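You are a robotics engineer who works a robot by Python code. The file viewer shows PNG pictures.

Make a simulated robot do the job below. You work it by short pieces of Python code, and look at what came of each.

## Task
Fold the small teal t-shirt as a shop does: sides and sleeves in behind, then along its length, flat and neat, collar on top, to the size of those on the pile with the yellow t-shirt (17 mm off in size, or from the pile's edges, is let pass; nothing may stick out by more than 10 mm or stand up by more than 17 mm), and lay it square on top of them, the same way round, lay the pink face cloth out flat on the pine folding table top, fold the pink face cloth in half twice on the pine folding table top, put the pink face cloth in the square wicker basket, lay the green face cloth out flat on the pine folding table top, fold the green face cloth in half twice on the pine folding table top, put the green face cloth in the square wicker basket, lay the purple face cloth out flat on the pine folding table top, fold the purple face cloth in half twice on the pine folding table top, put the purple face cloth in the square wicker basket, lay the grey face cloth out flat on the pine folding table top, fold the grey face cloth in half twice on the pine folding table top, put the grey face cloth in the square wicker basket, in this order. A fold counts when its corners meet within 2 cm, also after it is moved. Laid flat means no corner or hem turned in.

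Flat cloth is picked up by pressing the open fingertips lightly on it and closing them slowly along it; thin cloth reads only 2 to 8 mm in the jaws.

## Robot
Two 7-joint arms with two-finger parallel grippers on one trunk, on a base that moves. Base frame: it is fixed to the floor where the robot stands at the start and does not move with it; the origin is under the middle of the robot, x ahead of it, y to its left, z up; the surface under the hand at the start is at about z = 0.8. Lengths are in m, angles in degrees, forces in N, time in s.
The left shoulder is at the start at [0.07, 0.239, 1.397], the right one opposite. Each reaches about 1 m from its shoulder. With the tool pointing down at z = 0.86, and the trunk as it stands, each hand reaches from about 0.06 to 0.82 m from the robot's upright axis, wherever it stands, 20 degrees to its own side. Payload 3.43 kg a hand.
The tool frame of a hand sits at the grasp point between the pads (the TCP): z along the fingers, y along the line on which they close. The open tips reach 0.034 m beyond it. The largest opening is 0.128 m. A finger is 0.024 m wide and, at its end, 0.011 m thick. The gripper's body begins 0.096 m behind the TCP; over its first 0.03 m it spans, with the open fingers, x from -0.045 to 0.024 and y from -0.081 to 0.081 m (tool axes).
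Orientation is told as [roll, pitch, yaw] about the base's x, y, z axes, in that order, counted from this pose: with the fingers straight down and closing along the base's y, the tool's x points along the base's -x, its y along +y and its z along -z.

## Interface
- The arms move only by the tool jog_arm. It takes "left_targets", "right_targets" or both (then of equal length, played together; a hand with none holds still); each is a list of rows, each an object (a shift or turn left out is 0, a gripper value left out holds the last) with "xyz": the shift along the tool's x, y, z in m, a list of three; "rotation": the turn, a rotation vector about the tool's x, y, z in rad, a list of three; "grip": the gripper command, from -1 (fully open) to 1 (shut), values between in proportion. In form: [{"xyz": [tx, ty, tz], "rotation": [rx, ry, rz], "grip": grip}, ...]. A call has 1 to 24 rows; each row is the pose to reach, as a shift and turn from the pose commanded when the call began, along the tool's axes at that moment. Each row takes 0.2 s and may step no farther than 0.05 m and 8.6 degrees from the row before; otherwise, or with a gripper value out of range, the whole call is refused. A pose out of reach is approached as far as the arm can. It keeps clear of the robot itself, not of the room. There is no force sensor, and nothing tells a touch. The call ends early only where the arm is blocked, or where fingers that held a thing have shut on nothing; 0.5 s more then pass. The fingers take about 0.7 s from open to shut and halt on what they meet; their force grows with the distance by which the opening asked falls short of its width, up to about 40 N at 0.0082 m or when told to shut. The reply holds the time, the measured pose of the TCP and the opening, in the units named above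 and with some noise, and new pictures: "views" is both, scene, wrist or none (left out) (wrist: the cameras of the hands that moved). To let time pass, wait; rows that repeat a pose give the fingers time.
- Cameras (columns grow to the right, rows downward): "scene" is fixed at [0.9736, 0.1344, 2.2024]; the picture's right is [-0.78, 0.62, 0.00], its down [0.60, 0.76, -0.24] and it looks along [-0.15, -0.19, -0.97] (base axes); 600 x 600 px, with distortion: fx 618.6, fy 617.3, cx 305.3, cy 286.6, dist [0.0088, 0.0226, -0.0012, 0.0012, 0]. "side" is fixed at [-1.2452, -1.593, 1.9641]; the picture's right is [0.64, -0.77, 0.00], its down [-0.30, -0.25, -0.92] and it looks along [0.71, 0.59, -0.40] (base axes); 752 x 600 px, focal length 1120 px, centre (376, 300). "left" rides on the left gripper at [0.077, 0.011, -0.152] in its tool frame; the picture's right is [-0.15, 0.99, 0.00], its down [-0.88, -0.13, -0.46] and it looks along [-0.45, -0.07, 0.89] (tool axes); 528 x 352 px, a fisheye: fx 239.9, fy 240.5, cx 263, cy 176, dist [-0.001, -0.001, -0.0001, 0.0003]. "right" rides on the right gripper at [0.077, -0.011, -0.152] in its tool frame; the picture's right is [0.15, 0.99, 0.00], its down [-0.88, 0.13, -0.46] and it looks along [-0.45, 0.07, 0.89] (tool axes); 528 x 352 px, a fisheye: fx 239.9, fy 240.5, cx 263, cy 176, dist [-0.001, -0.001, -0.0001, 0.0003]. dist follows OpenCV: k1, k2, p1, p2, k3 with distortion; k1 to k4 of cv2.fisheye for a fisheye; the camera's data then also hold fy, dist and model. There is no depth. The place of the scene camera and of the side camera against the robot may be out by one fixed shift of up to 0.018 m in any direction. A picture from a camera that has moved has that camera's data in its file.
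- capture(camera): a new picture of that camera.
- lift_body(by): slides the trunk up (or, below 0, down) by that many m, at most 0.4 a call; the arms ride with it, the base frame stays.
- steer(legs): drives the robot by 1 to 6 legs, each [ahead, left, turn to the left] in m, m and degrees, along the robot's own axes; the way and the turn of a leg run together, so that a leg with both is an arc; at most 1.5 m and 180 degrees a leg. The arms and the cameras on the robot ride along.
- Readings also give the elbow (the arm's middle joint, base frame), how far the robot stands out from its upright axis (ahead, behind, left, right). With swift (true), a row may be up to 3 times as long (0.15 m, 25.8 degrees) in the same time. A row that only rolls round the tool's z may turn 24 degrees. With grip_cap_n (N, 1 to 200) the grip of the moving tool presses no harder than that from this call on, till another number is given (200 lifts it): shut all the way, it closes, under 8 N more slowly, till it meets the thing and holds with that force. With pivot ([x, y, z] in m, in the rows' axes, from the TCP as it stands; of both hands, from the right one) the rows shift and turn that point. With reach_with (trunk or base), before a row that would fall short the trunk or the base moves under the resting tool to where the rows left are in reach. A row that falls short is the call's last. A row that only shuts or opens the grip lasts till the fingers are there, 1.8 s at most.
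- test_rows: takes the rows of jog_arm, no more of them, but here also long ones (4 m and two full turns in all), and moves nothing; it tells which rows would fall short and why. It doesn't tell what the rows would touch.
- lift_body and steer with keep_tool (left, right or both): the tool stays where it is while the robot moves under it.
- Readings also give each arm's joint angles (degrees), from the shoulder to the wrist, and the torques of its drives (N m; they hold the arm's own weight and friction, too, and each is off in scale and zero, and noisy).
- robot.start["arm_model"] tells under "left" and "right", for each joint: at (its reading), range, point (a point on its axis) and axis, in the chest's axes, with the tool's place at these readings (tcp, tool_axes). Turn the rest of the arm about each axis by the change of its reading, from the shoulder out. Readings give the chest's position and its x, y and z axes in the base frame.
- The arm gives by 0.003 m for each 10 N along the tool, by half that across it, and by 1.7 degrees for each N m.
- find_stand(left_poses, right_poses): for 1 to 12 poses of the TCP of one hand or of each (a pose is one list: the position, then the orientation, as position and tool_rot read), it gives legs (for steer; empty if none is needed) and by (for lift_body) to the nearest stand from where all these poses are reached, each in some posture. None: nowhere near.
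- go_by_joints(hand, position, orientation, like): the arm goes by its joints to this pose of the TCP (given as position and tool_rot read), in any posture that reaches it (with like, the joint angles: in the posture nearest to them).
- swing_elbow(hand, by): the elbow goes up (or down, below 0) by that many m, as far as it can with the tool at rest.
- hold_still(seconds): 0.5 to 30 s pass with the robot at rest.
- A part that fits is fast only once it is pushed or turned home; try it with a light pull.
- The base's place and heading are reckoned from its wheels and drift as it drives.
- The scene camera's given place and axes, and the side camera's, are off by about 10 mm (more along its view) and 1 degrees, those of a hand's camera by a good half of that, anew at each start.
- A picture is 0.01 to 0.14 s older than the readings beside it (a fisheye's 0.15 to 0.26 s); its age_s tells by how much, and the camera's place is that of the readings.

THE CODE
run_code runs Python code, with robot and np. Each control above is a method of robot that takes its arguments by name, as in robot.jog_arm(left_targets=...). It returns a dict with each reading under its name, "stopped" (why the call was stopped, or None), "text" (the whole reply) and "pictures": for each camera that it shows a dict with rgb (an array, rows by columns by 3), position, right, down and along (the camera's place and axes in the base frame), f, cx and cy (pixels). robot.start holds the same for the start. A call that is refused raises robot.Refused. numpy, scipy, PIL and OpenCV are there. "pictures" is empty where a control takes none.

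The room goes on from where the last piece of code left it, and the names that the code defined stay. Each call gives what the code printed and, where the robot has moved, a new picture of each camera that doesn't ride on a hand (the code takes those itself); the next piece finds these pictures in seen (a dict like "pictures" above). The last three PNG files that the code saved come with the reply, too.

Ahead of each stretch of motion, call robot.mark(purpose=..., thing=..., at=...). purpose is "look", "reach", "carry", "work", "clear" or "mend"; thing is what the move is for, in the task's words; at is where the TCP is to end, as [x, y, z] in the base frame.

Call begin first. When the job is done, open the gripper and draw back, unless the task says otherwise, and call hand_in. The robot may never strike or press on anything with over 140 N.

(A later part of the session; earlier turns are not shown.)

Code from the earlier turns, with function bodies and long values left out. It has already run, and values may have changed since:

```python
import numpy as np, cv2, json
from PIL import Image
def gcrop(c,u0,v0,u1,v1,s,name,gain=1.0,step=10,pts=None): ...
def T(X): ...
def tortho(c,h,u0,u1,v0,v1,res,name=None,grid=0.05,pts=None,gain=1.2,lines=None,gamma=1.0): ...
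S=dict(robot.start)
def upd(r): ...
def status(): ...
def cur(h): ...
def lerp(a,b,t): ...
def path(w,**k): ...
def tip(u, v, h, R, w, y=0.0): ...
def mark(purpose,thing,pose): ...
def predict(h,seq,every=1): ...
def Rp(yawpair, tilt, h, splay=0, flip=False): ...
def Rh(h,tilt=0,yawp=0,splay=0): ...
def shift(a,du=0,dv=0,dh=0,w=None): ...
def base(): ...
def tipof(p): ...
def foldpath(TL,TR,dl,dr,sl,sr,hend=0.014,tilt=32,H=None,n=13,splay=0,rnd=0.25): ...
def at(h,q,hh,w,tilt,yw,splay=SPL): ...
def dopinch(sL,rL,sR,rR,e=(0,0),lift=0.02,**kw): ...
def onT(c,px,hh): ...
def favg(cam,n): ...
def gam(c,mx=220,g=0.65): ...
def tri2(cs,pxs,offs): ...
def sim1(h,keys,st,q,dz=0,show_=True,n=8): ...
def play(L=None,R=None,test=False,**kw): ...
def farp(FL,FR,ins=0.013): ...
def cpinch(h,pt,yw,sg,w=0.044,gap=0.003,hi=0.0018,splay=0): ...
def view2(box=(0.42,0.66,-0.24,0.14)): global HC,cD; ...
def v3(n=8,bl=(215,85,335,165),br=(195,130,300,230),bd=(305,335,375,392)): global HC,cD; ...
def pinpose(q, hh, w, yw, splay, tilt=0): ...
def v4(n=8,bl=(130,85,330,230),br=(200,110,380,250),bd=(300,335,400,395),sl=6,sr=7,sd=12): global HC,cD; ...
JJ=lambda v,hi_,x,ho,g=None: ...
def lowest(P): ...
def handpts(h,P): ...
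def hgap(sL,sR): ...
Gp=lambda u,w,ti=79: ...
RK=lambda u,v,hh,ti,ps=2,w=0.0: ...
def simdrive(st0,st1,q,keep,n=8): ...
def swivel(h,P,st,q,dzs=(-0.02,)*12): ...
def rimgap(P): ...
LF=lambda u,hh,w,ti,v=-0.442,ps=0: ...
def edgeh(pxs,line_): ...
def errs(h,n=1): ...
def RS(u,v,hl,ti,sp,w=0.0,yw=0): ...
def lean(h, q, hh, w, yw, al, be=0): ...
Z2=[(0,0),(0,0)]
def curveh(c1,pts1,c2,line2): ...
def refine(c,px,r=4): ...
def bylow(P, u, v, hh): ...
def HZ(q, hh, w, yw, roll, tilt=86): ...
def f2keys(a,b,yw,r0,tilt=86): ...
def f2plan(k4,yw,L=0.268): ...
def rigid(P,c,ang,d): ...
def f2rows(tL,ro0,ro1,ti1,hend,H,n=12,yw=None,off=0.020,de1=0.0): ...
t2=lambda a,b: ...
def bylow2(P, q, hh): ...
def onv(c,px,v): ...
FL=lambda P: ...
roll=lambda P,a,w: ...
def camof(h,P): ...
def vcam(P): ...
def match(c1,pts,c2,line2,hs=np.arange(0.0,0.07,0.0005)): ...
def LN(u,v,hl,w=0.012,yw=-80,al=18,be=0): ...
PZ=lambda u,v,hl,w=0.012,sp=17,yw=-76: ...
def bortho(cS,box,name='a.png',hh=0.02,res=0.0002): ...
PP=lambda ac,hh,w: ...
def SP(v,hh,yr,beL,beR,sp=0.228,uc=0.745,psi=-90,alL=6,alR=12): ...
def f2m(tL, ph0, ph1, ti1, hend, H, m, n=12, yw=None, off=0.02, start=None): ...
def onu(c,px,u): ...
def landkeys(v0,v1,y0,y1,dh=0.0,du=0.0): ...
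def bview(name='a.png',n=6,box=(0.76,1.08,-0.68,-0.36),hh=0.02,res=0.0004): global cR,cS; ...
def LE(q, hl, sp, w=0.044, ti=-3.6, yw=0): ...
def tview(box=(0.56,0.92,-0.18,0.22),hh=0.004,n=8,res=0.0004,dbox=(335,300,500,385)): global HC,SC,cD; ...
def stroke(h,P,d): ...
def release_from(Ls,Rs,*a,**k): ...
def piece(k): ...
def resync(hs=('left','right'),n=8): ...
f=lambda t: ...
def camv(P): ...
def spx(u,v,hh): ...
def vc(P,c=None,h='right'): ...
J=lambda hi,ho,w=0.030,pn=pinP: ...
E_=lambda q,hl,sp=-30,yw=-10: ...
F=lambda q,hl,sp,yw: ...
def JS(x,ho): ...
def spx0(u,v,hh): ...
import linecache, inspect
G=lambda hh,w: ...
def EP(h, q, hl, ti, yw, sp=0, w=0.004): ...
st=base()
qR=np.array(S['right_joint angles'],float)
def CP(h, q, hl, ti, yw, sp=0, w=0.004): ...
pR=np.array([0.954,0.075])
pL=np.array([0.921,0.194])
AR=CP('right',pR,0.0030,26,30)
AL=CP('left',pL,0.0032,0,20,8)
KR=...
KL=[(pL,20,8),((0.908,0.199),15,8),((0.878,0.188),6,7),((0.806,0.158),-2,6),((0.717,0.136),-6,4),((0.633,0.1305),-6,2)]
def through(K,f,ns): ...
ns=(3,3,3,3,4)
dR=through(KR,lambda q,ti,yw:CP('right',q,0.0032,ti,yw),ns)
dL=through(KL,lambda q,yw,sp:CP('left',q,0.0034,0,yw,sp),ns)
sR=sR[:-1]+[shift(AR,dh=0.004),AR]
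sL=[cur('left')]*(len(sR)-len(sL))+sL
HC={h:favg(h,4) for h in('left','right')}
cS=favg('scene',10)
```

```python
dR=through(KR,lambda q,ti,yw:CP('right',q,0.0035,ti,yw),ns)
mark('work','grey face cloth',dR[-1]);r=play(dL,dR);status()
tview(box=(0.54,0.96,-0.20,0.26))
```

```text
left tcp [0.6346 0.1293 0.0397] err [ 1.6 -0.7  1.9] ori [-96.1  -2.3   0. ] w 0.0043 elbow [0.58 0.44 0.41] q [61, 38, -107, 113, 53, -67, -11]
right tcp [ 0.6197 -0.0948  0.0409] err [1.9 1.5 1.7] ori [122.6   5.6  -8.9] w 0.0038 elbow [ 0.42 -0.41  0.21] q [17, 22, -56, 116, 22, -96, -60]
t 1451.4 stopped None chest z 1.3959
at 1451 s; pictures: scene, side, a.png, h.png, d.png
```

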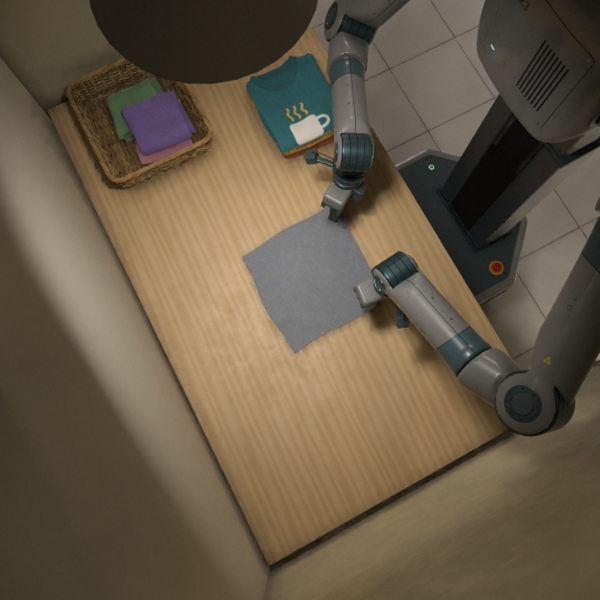

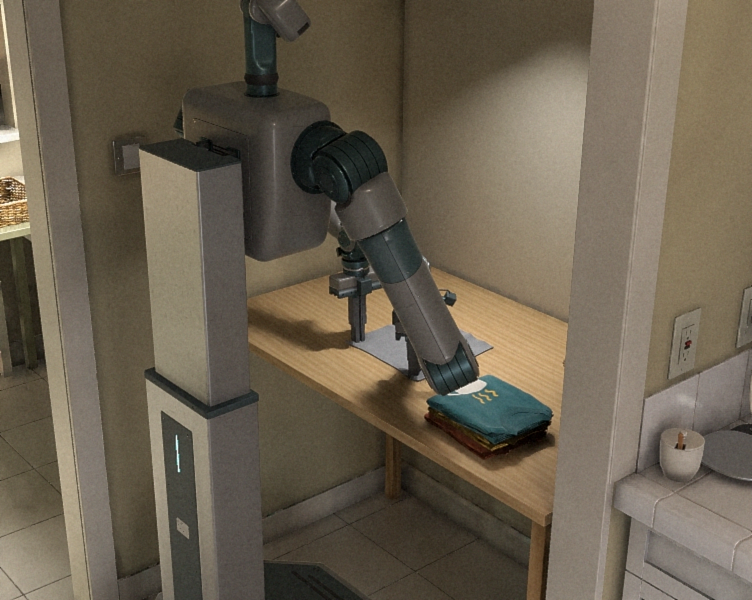

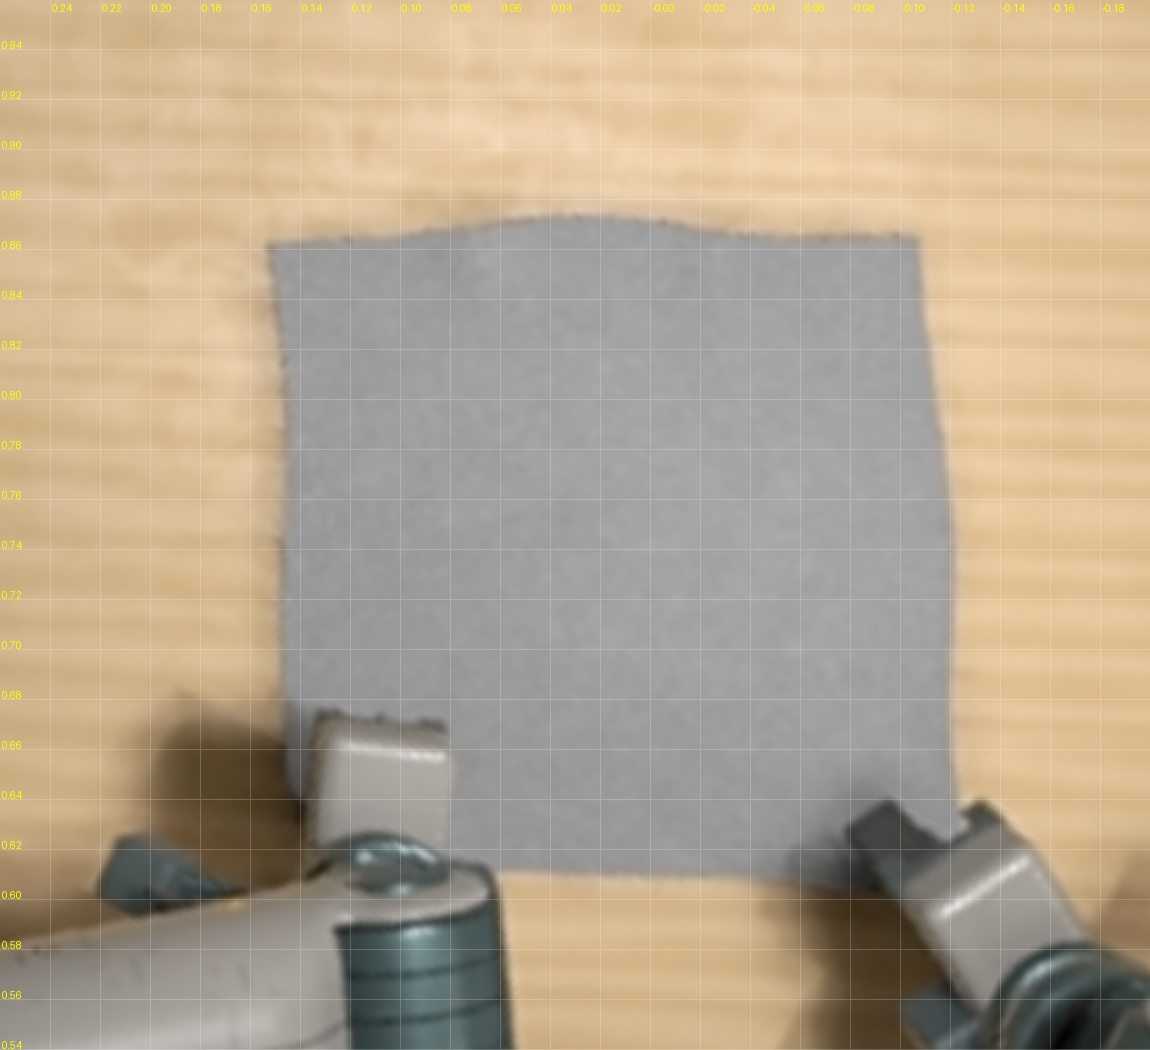

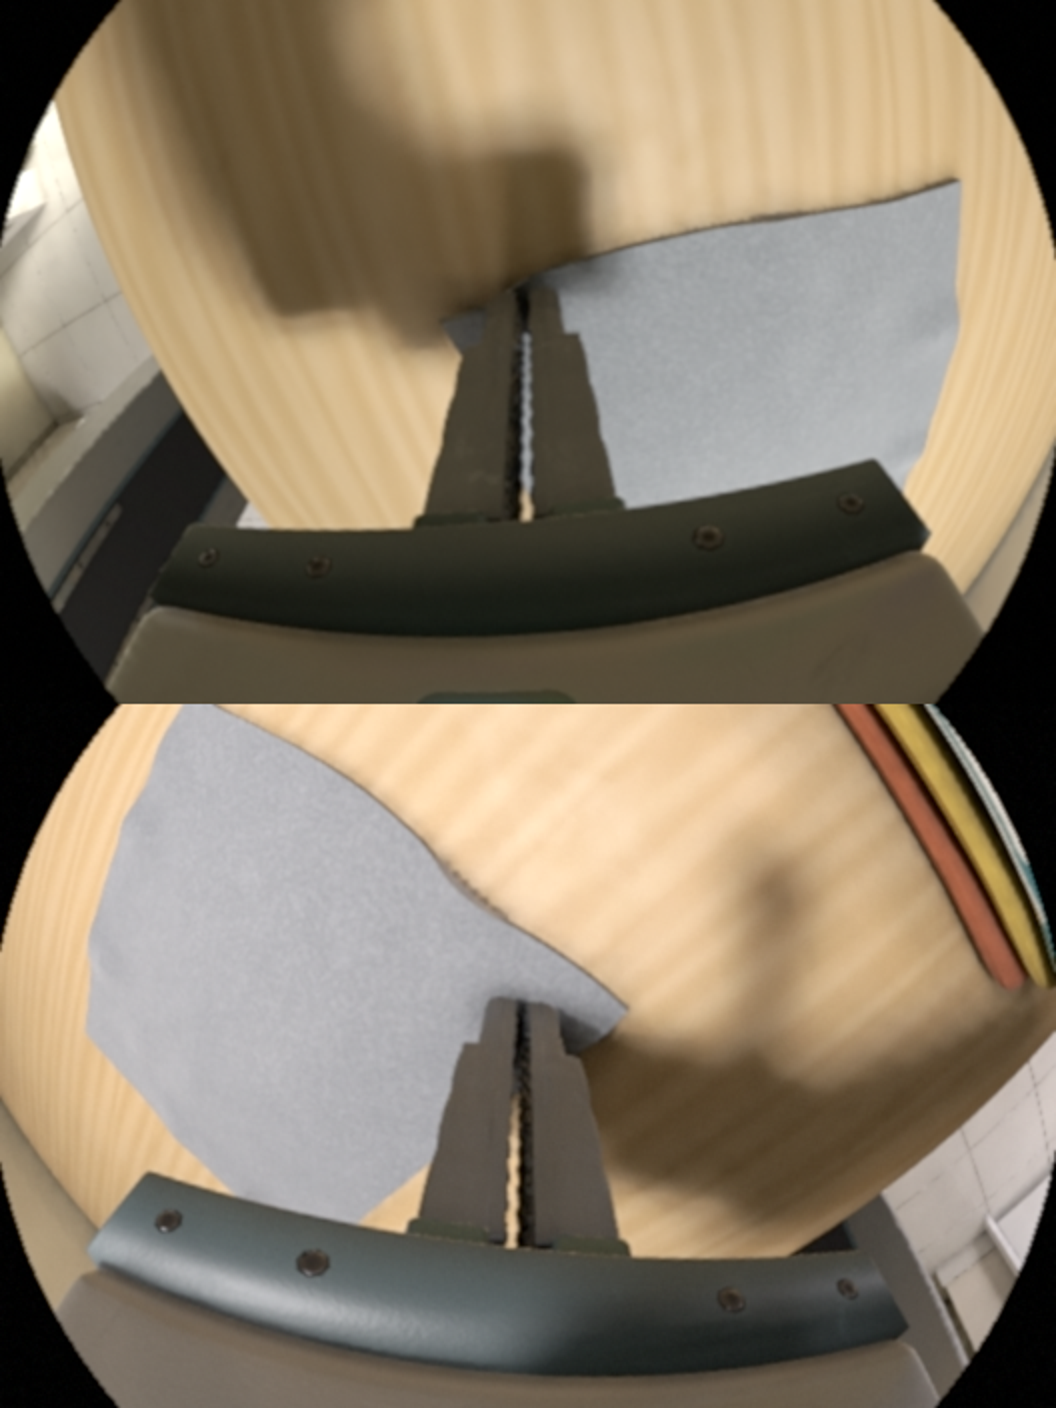

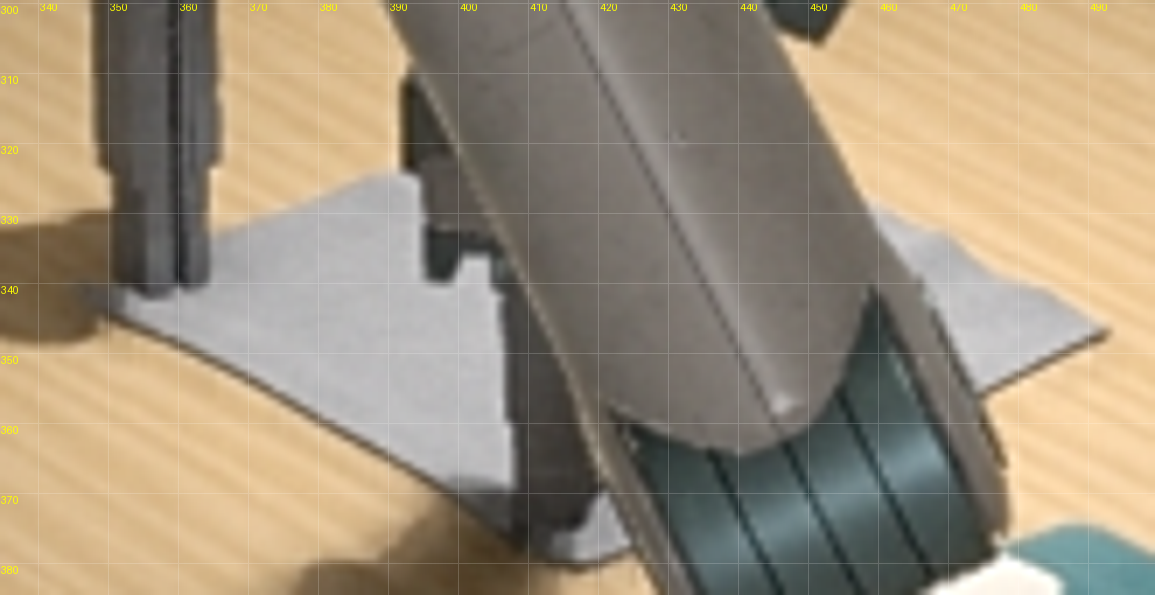

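```python
print('NL',onT(HC['left'],(220,160),0.004).round(4),'NR',onT(HC['right'],(314.5,153),0.004).round(4))
HL=at('left',(0.842,0.139),0.034,0.044,0,0,0);HR=at('right',(0.846,-0.093),0.034,0.044,0,0,0)
Lc,Rc=cur('left'),cur('right')
sL=[shift(Lc,dh=0.006)]+path([shift(Lc,dh=0.006),shift(Lc,0.008,0,0.03),shift(lerp(Lc,HL,0.5),dh=0.035),HL],step=0.035)
sR=[shift(Rc,dh=0.006)]+path([shift(Rc,dh=0.006),shift(Rc,0.008,0,0.03),shift(lerp(Rc,HR,0.5),dh=0.035),HR],step=0.035)
EL=predict('left',sL);ER=predict('right',sR);print(len(sL),len(sR),hgap(sL,sR).min());r=play(sL,sR,test=True)
if 'every row' in r['text']:
    mark('reach','grey face cloth',HL);r=play(sL,sR);r=robot.hold_still(seconds=1.0);upd(r);status()
    SC=favg('scene',12);HC={h:favg(h,6) for h in('left','right')}
    tortho(gam(SC,220,0.8),0.004,0.57,0.89,-0.16,0.18,0.0003,'c.png',grid=0.01,gain=1.0)
    gcrop(gam(HC['left'],170,0.7),255,115,315,165,14,'a.png',1.0,5);gcrop(gam(HC['right'],170,0.7),205,115,265,165,14,'b.png',1.0,5)
```

```text
NL [0.5986 0.1344 0.004 ] NR [ 0.5979 -0.1297  0.004 ]
left elbow v range 0.37 0.44 h min 0.42 end [0.64 0.37 0.45] q [69, 26, -101, 77, 75, -66, -36] res 0.0
right elbow v range -0.41 -0.29 h min 0.21 end [ 0.57 -0.29  0.28] q [39, 5, -41, 71, 28, -99, -52] res 0.0001
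9 9 0.111
test 9 rows: every row is in reach
left tcp [0.8426 0.1394 0.0676] err [ 0.6  0.4 -0.4] ori [-90.1  -0.1   0.3] w 0.0444 elbow [0.64 0.37 0.45] q [68, 27, -100, 78, 74, -67, -35]
right tcp [ 0.8468 -0.0933  0.0672] err [ 0.8 -0.3 -0.8] ori [90.3  0.2 -0.1] w 0.0441 elbow [ 0.57 -0.29  0.28] q [38, 5, -42, 73, 28, -99, -52]
t 1455.5 stopped None chest z 1.396
at 1455 s; pictures: scene, side, c.png, a.png, b.png
```

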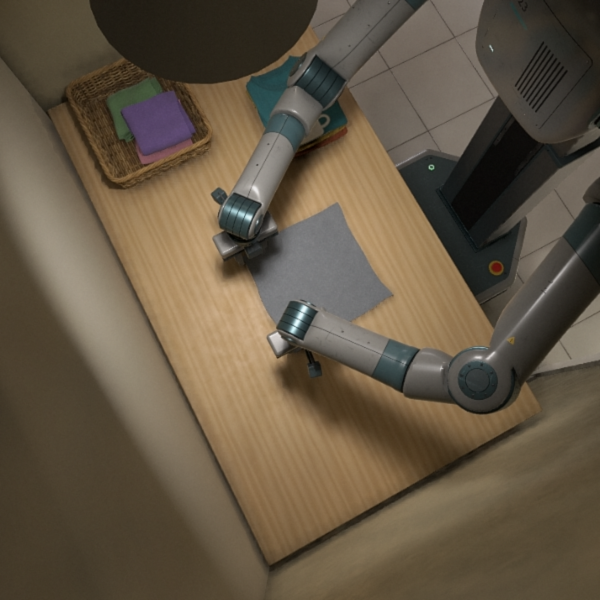

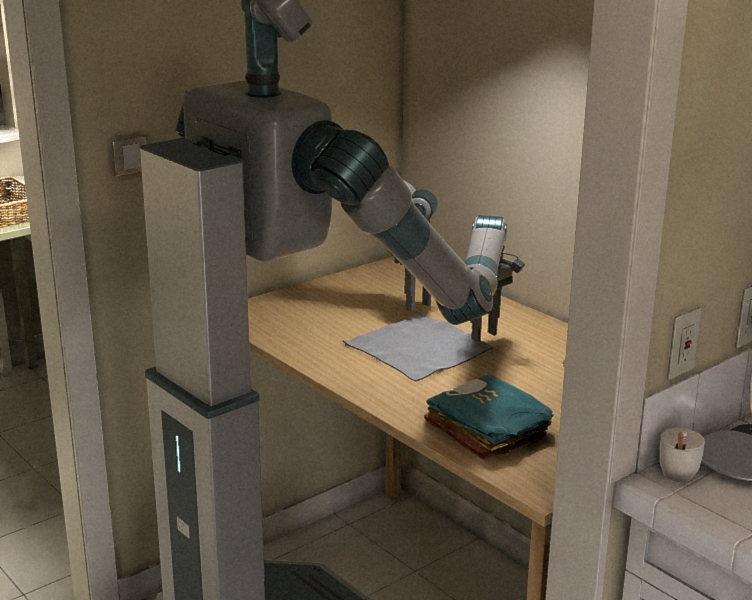

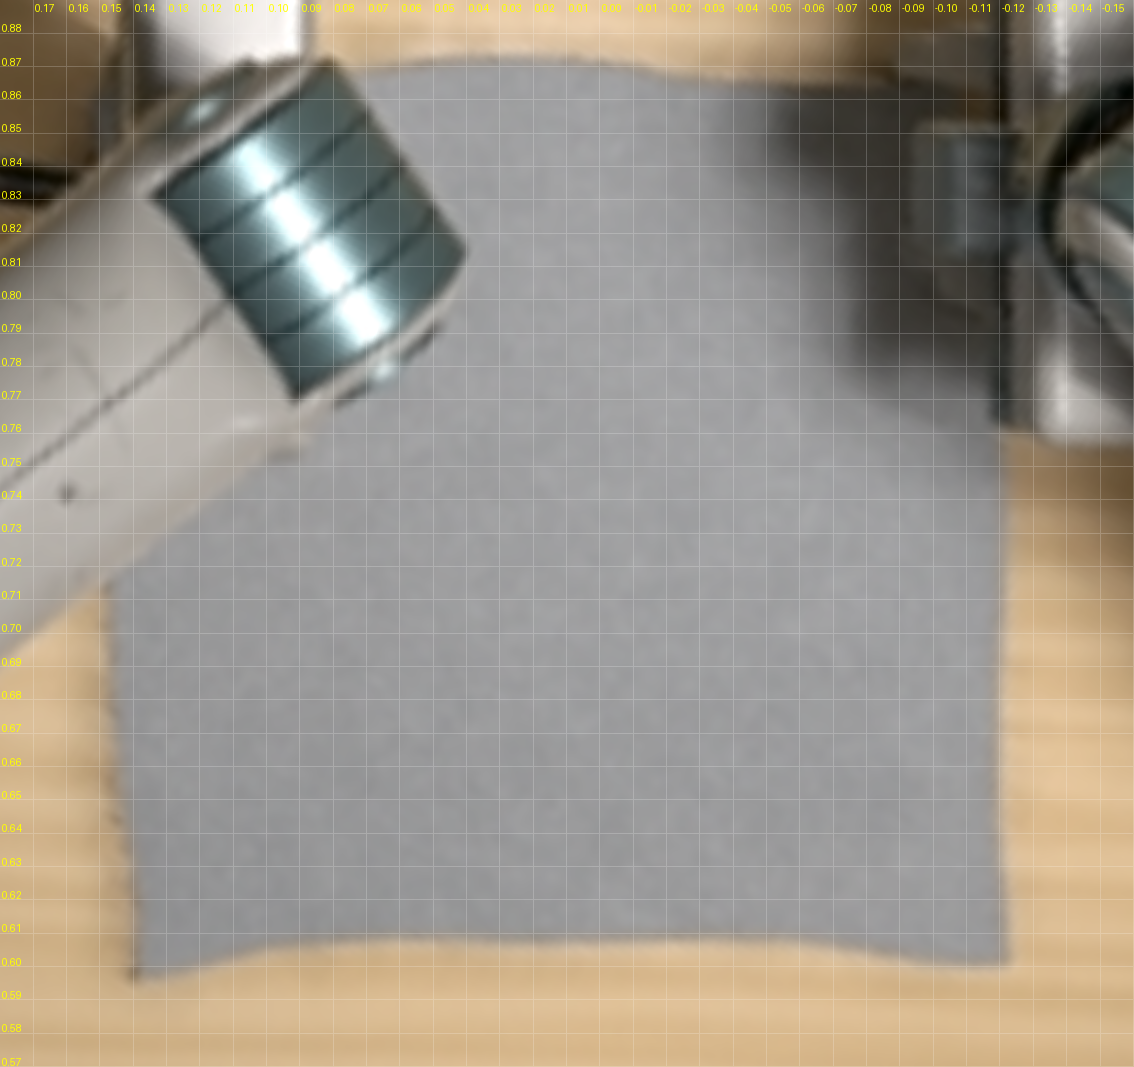

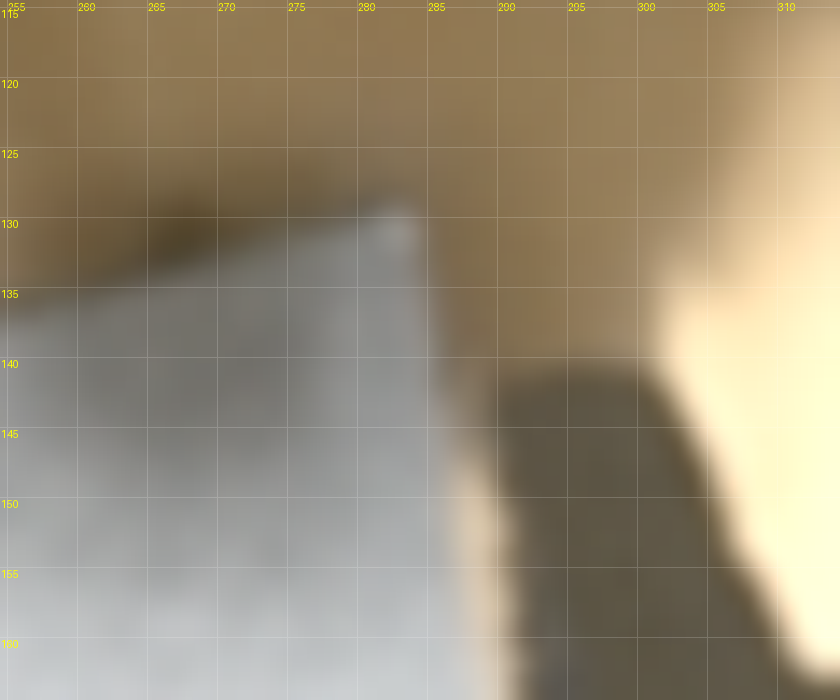

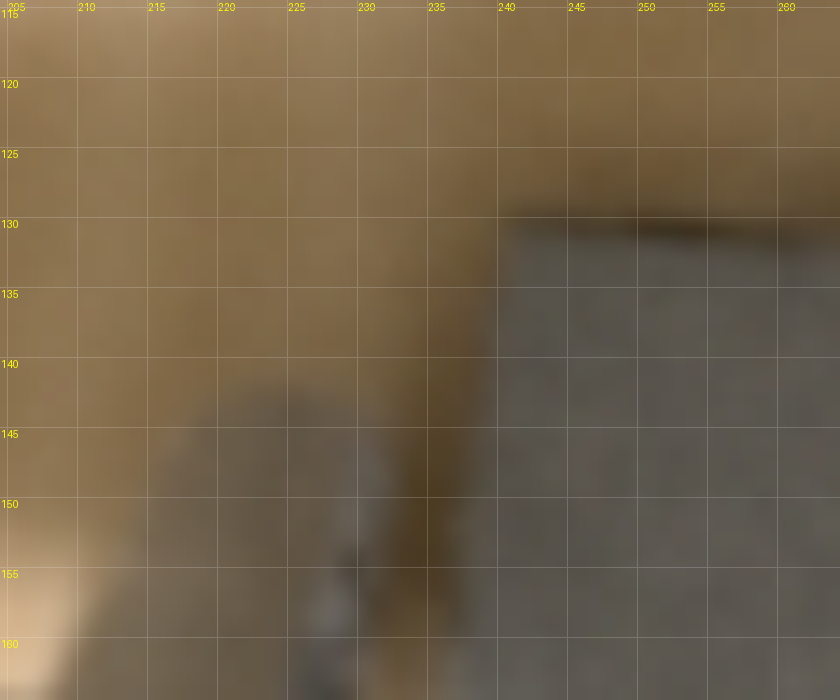

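```python
Dk=onT(HC['left'],(284.3,129.3),0.004);D2=onT(HC['left'],(286.2,146),0.004);Ck=onT(HC['right'],(240.8,131),0.004);C2=onT(HC['right'],(238.8,146),0.004)
print(Dk.round(4),D2.round(4),Ck.round(4),C2.round(4))
NL=np.array([0.5950,0.1385]);NR=np.array([0.5990,-0.1240])
ptL=np.array([D2[0]+0.0003,Dk[1]-0.0145]);ptR=np.array([C2[0]+0.001,Ck[1]+0.0145]);print(ptL,ptR)
sL0,rL,pnL=cpinch('left',ptL,-1,1);sR0,rR,pnR=cpinch('right',ptR,-1,1)
mark('reach','grey face cloth',rL[-1])
r=dopinch(sL0,rL,sR0,rR,e=(-0.006,0),lift=0.02,grip_cap_n=20);status()
HC={h:favg(h,4) for h in('left','right')}
Image.fromarray(np.vstack([gam(HC[h],230,0.8)['rgb'] for h in('left','right')])).resize((1056,1408),Image.BICUBIC).save('h.png')
```

```text
[0.8631 0.1517 0.004 ] [0.8629 0.1354 0.004 ] [ 0.8639 -0.1082  0.004 ] [ 0.8639 -0.0939  0.004 ]
[0.86324231 0.13722093] [ 0.86492538 -0.0936751 ]
w 0.0046 0.0046 None
left tcp [0.8237 0.1378 0.0549] err [ 0.3  0.  -0.2] ori [-90.9   0.2   7.8] w 0.0046 elbow [0.64 0.36 0.44] q [67, 25, -100, 73, 81, -71, -41]
right tcp [ 0.826  -0.0938  0.054 ] err [ 0.9 -0.7 -1.1] ori [89.3  0.1  8.2] w 0.0046 elbow [ 0.57 -0.28  0.28] q [39, 4, -40, 67, 32, -103, -52]
t 1459.3 stopped None chest z 1.3959
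at 1459 s; pictures: scene, side, h.png
```

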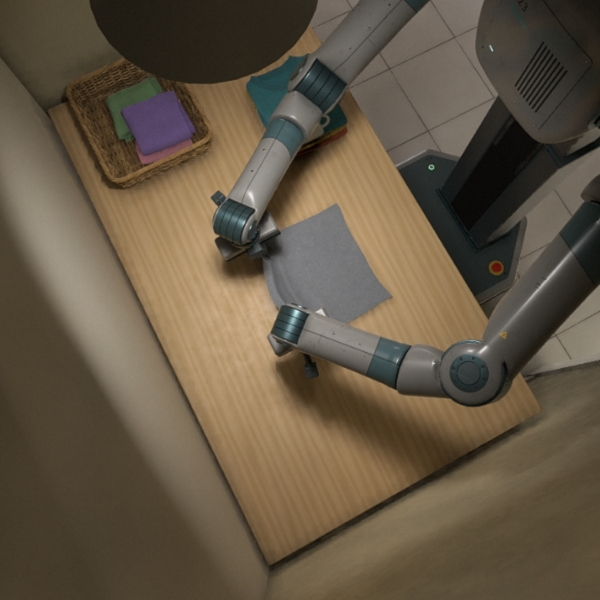

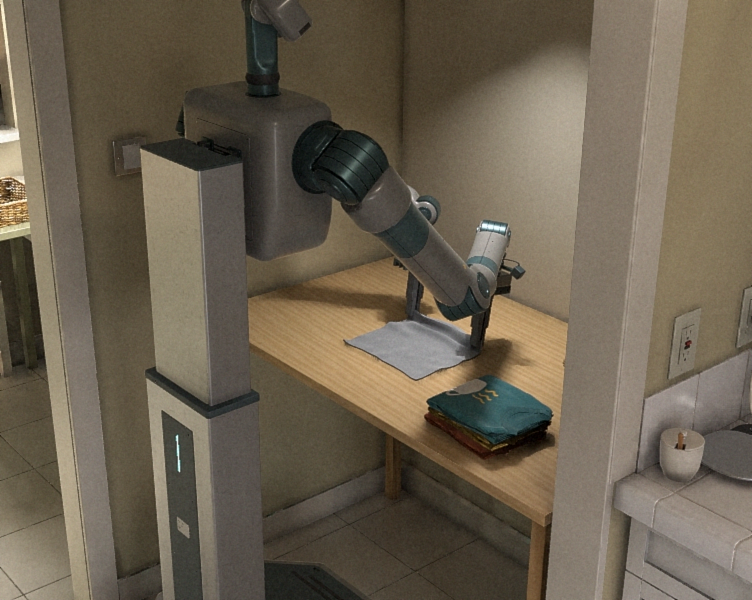

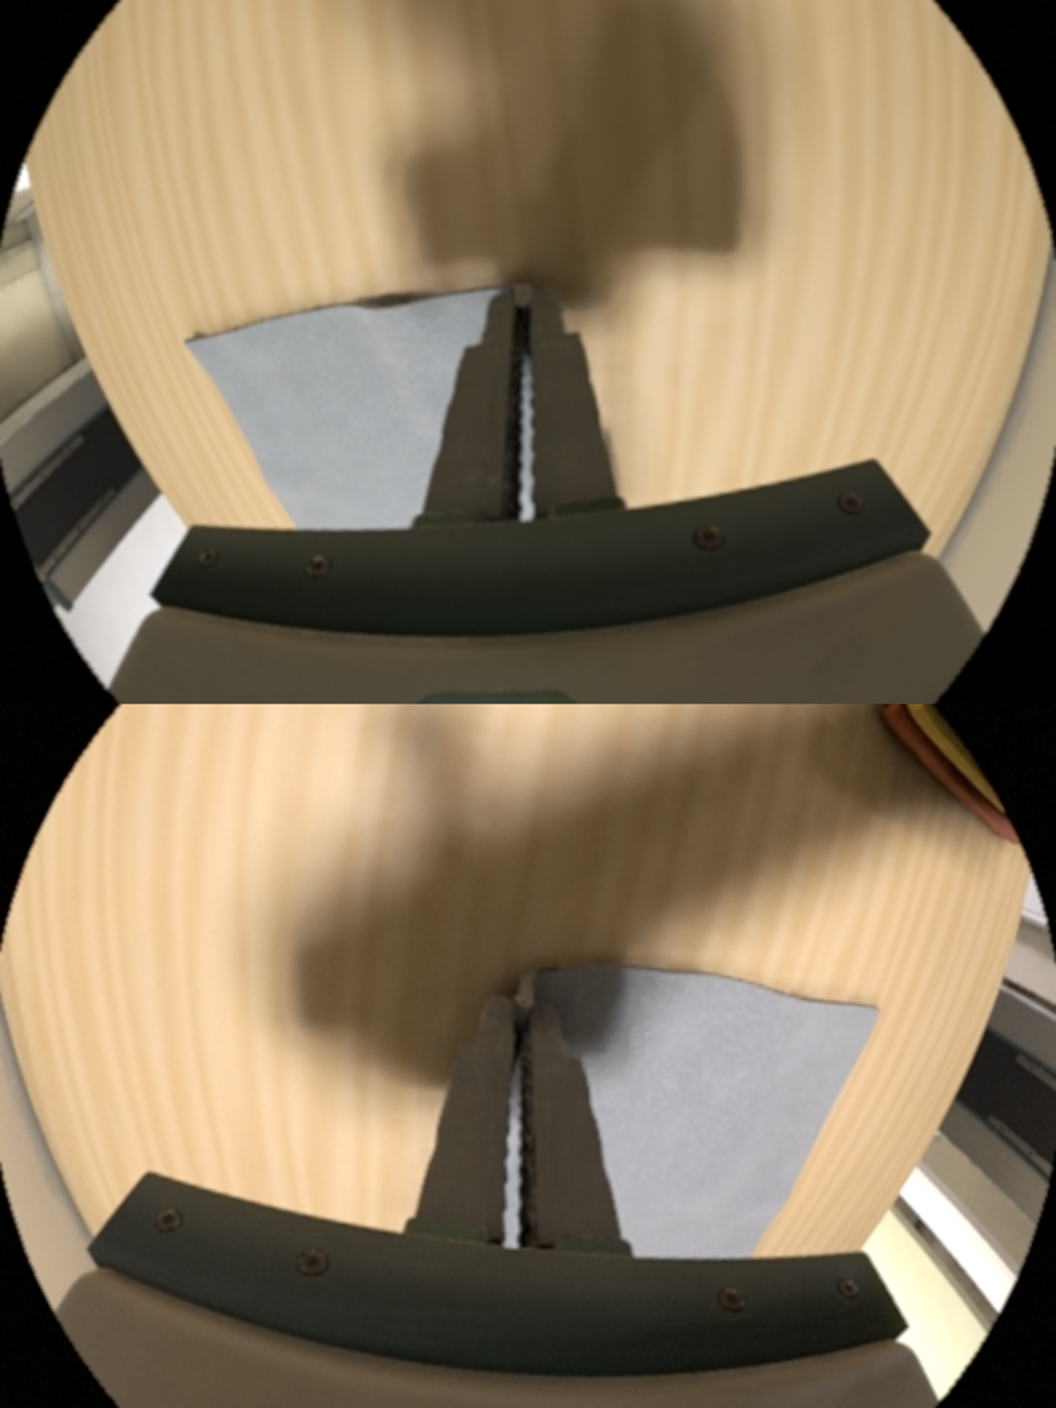

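```python
(sL,sR),y=foldpath(NL,NR,0.0345,0.034,0.0175,0.0135,0.023,tilt=32,H=0.066,n=12)
EL=predict('left',sL);ER=predict('right',sR);print(hgap(sL,sR).min());r=play(sL,sR,test=True)
if 'every row' in r['text'] and EL[:,1].max()<0.475 and ER[:,2].min()>0.19:
    mark('work','grey face cloth',sL[-1]);r=play(sL,sR,grip_cap_n=25);status()
tview(box=(0.56,0.80,-0.17,0.19),hh=0.008,res=0.0003)
```

```text
yaw 0.9 targets {'left': array([0.62976263, 0.12152768]), 'right': array([ 0.63279036, -0.10998353])} H 0.066
left elbow v range 0.38 0.45 h min 0.36 end [0.54 0.44 0.36] q [51, 36, -115, 126, 3, -86, 19] res 0.0
right elbow v range -0.42 -0.3 h min 0.2 end [ 0.35 -0.42  0.2 ] q [7, 23, -60, 122, -11, -90, -28] res 0.0
0.141
test 13 rows: every row is in reach
left tcp [0.6117 0.1214 0.0521] err [-0.   0.1  0.3] ori [-89.4   0.4 -31.7] w 0.0043 elbow [0.54 0.44 0.36] q [50, 37, -114, 126, 3, -86, 19]
right tcp [ 0.6154 -0.1101  0.0516] err [ 0.6  0.1 -0.2] ori [ 91.    0.6 -31.8] w 0.0043 elbow [ 0.35 -0.41  0.2 ] q [6, 22, -60, 122, -11, -90, -29]
t 1462.5 stopped None chest z 1.3961
at 1463 s; pictures: scene, side, a.png, h.png, d.png
```

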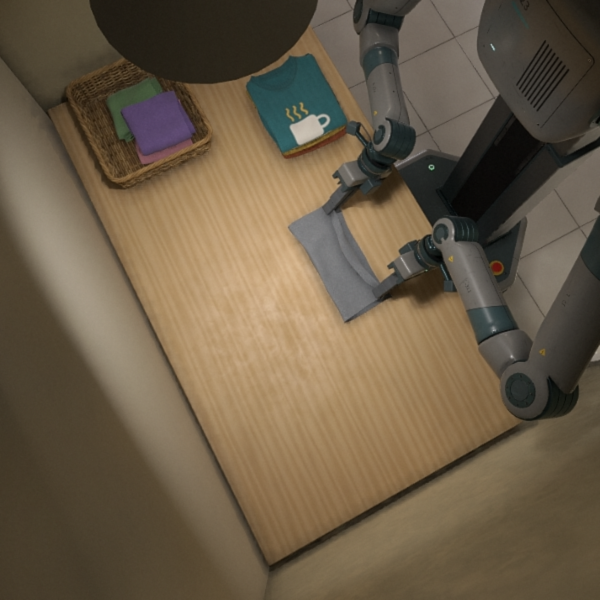

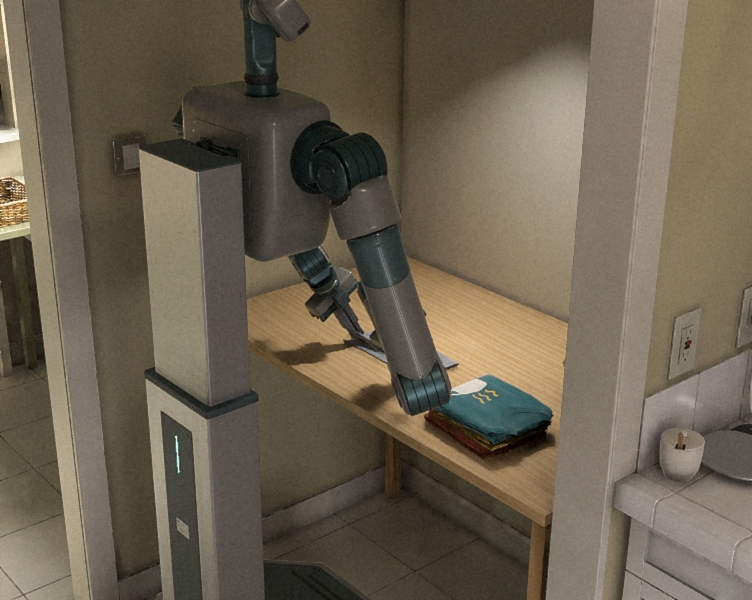

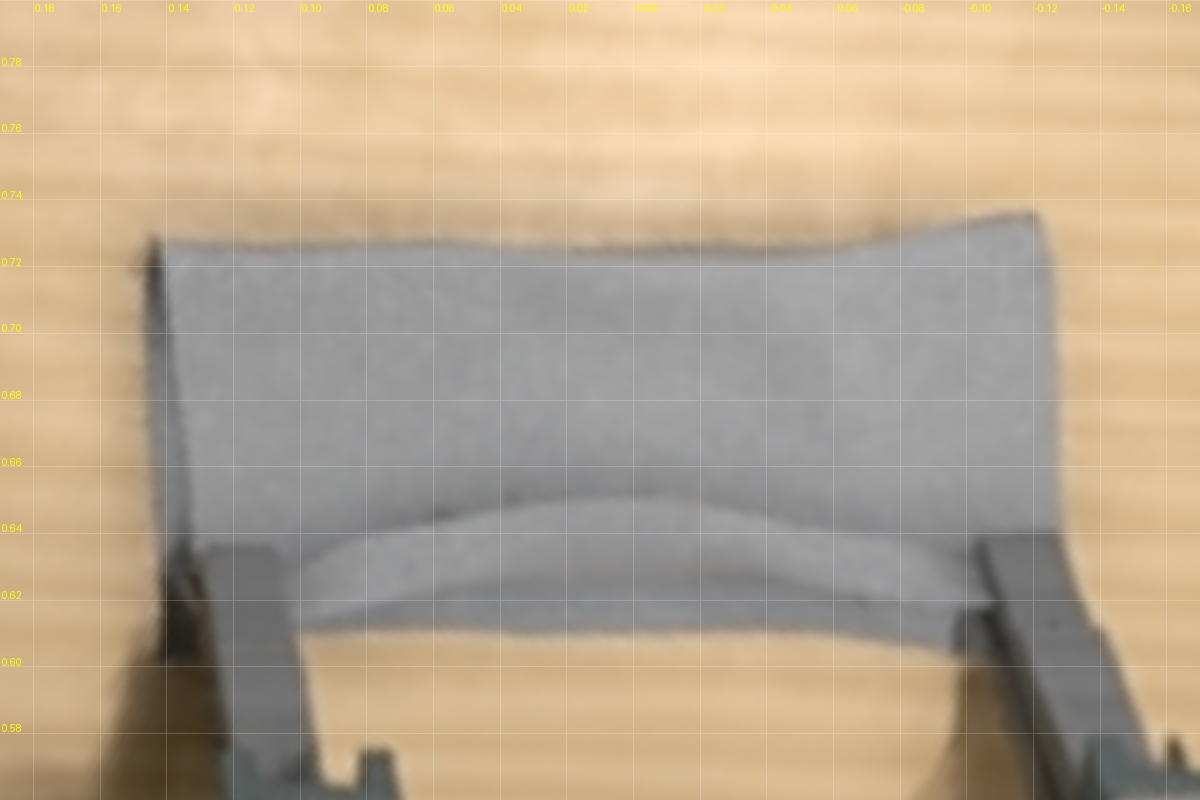

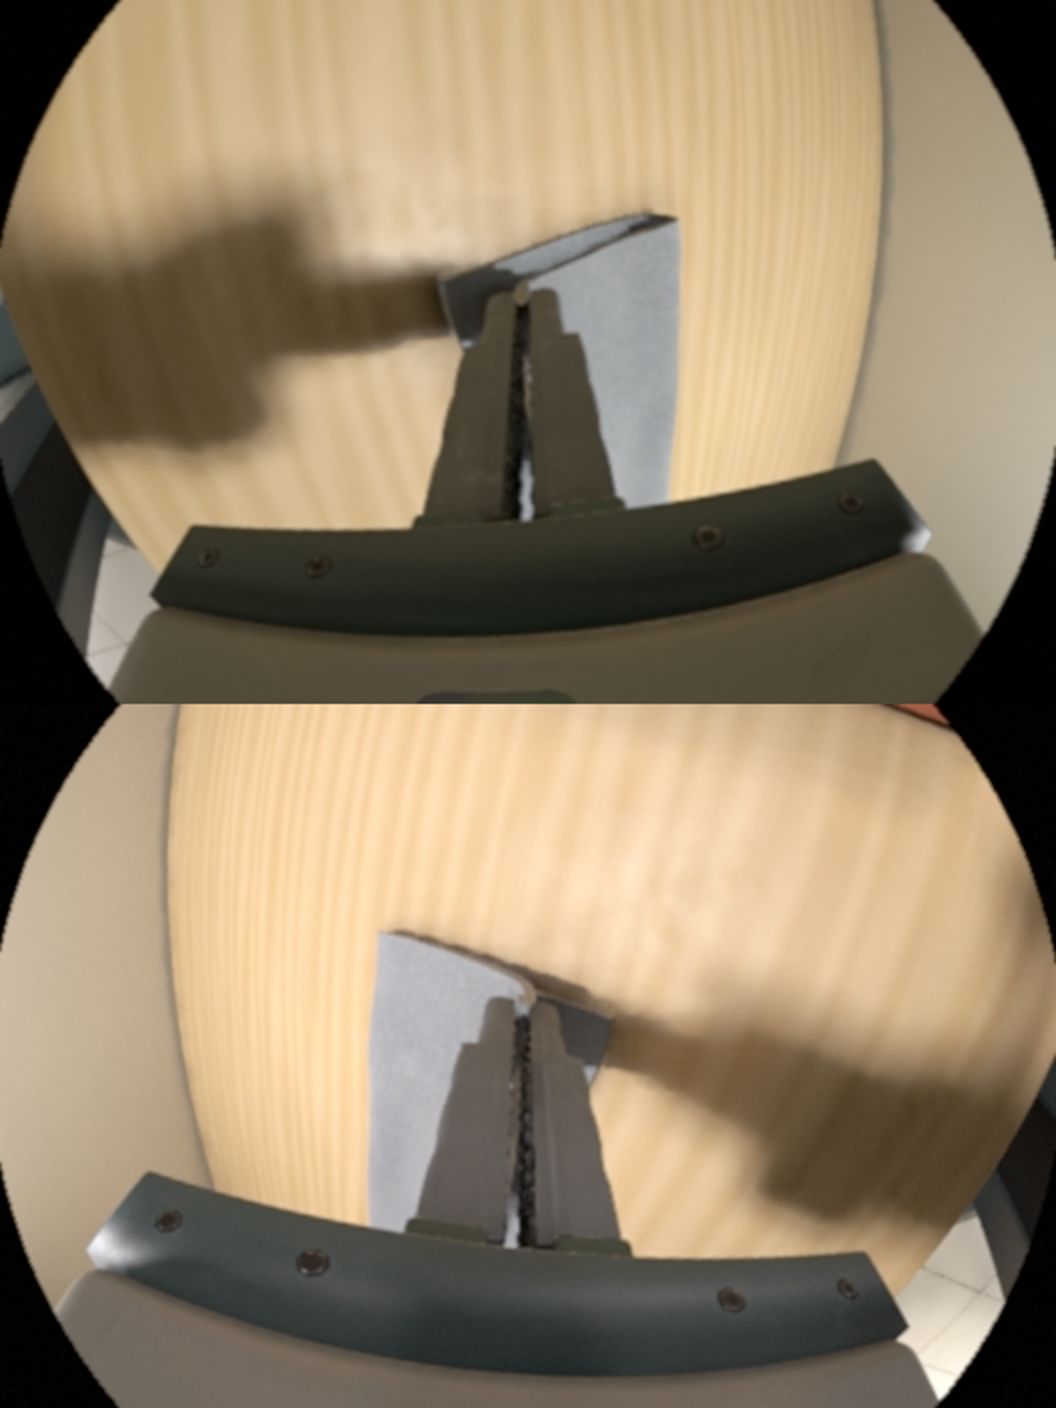

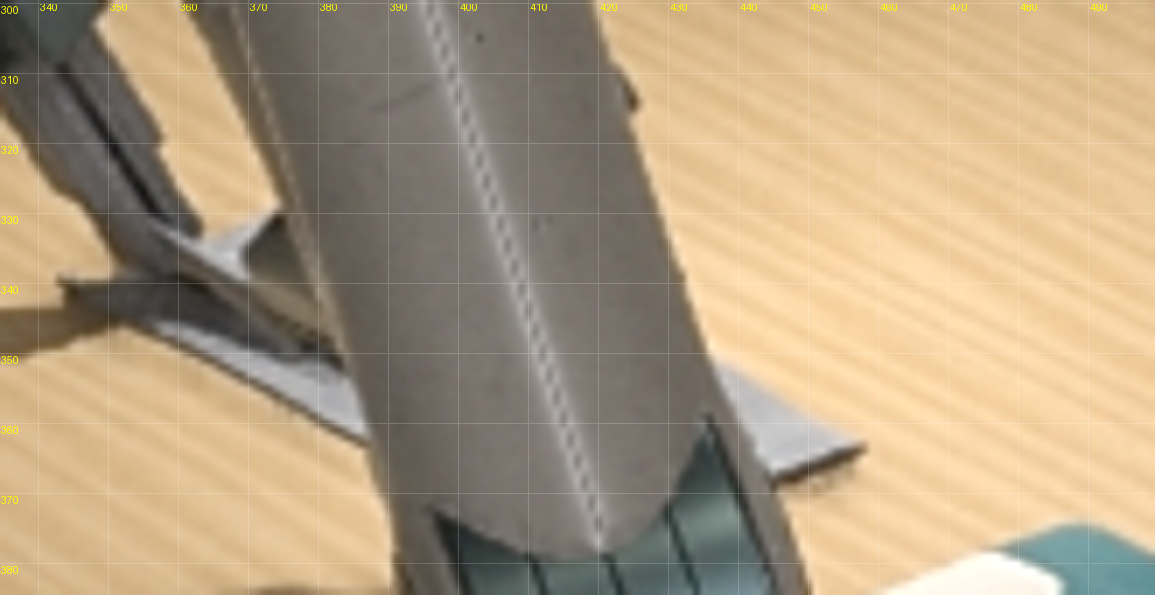

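```python
HC={h:favg(h,10) for h in('left','right')};cD=favg('side',20)
gcrop(gam(HC['left'],150,0.7),205,120,275,180,14,'a.png',1.0,5);gcrop(gam(HC['right'],150,0.7),250,130,320,195,13,'b.png',1.0,5)
gcrop(gam(cD,200,0.8),335,325,375,355,24,'d.png',1.0,5)
print('NL',tri2([HC['left'],cD],[(219.5,139),(343,339)],Z2),[onT(HC['left'],(219.5,139),h_).round(4) for h_ in(0.004,0.01,0.015)])
print('NR',onT(HC['right'],(307,157),0.004).round(4))
```

```text
NL (array([0.6004, 0.1438, 0.0114]), [0.0005, 0.0005]) [array([0.6023, 0.1418, 0.004 ]), array([0.6004, 0.1436, 0.01  ]), array([0.5987, 0.1452, 0.015 ])]
NR [ 0.5999 -0.1226  0.004 ]
at 1463 s; pictures: a.png, b.png, d.png
```

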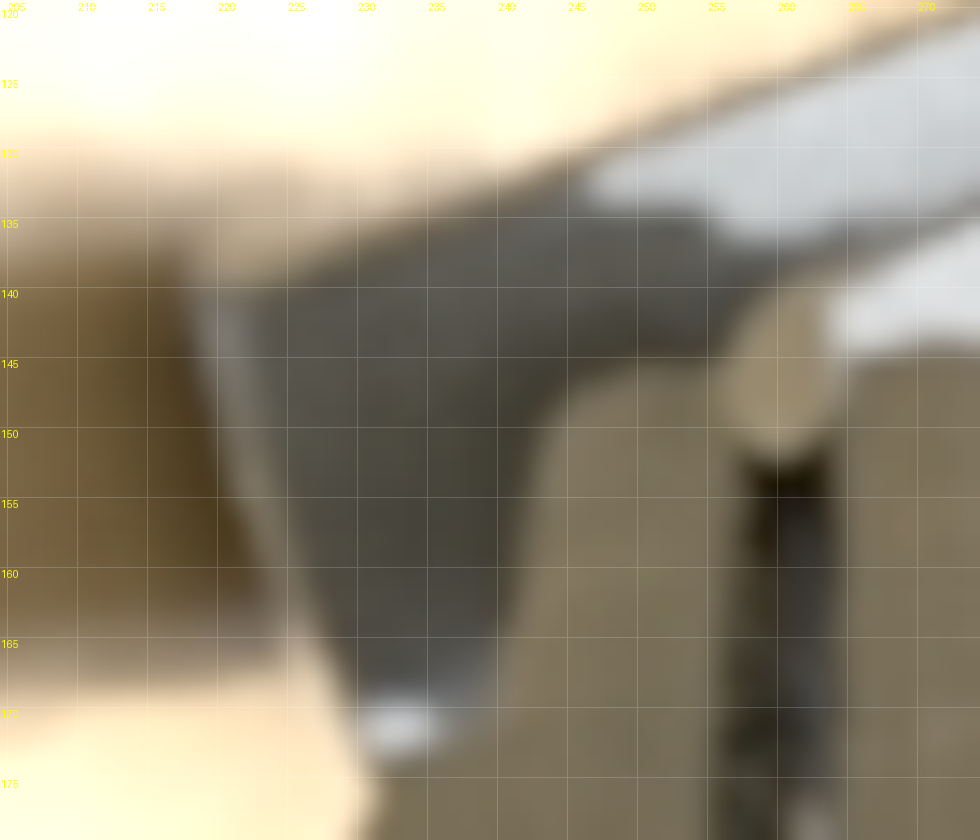

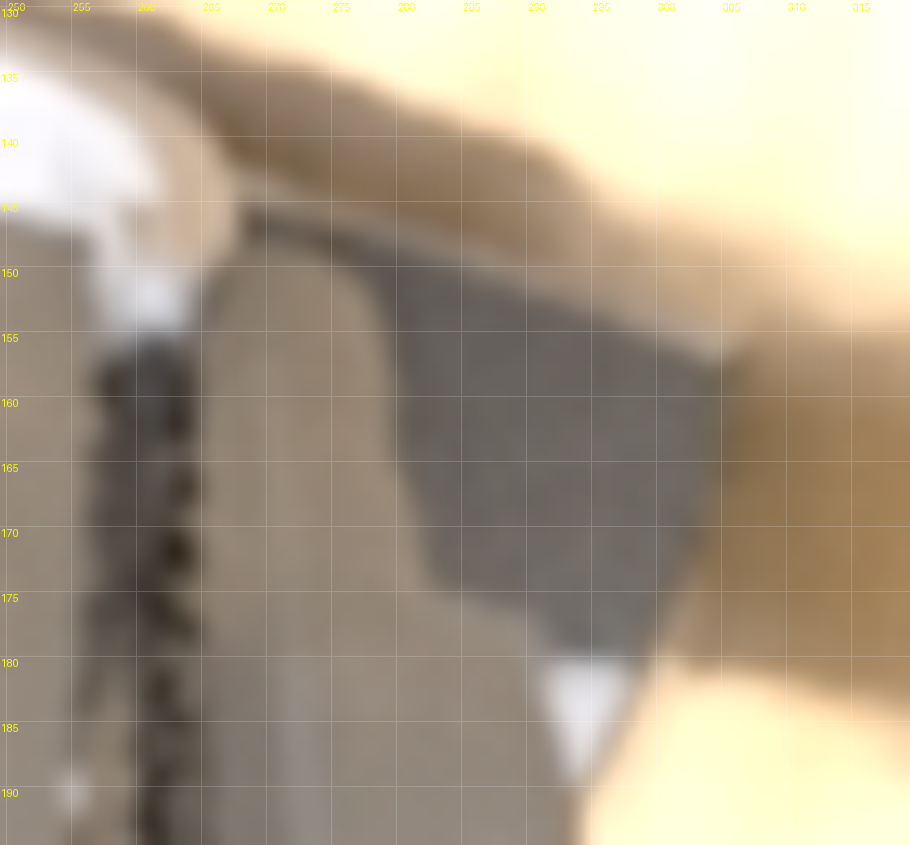

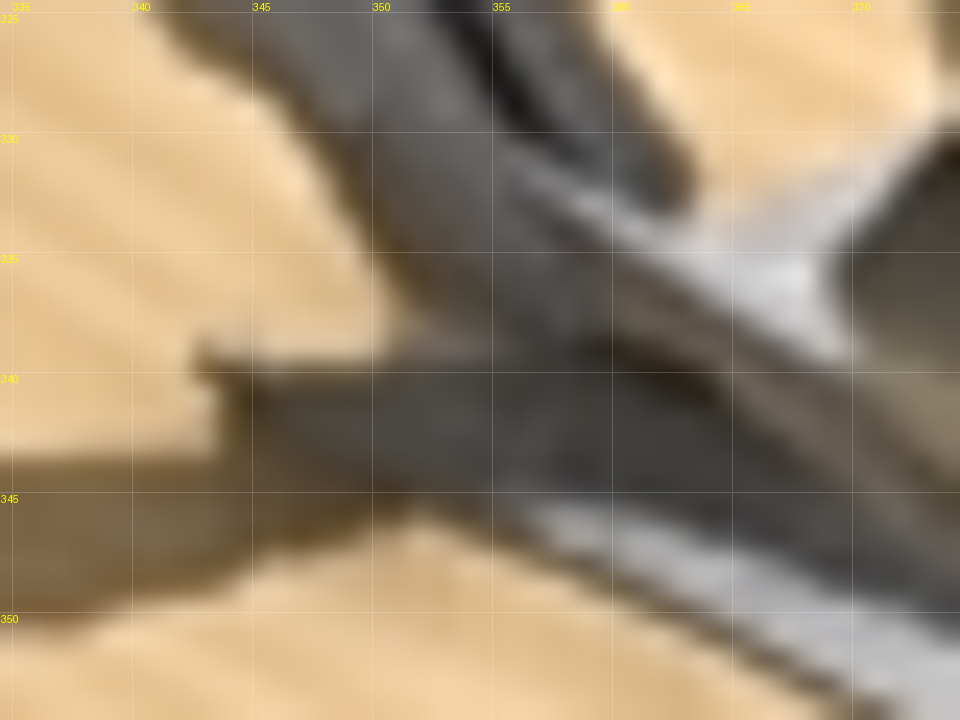

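```python
L0=shift(cur('left'),0.003,0.004);R0_=shift(cur('right'),0.0,0.003)
sL=[L0,shift(L0,dh=-0.005),shift(L0,dh=-0.0085)];sR=[R0_,shift(R0_,dh=-0.005),shift(R0_,dh=-0.0085)]
rl,rr=release_from(sL[-1],sR[-1],32,y,w=0.044,back=0.042,up=0.020,out=0.002)
EL=predict('left',sL+rl);ER=predict('right',sR+rr)
mark('clear','grey face cloth',rl[-1]);r=play(sL+rl,sR+rr,grip_cap_n=25);status()
SC=favg('scene',10);tortho(gam(SC,220,0.8),0.008,0.56,0.80,-0.17,0.19,0.0003,'c.png',grid=0.02,gain=1.0)
HC={h:favg(h,10) for h in('left','right')}
gcrop(gam(HC['left'],150,0.7),205,105,275,155,14,'a.png',1.0,5);gcrop(gam(HC['right'],150,0.7),255,115,325,165,14,'b.png',1.0,5)
```

```text
left elbow v range 0.44 0.45 h min 0.36 end [0.54 0.45 0.37] q [51, 38, -114, 134, 4, -92, 19] res 0.0001
right elbow v range -0.41 -0.41 h min 0.19 end [ 0.34 -0.41  0.19] q [6, 22, -60, 130, -13, -98, -30] res 0.0001
left tcp [0.5896 0.1272 0.0937] err [0.4 0.4 0. ] ori [-89.2   0.1 -32. ] w 0.0438 elbow [0.54 0.45 0.36] q [51, 39, -114, 135, 3, -92, 18]
right tcp [ 0.5904 -0.1102  0.0931] err [ 1.1 -0.5 -0.6] ori [ 90.8   0.6 -31.8] w 0.0441 elbow [ 0.34 -0.41  0.19] q [5, 22, -60, 130, -13, -98, -30]
t 1465.0 stopped None chest z 1.3963
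at 1465 s; pictures: scene, side, c.png, a.png, b.png
```

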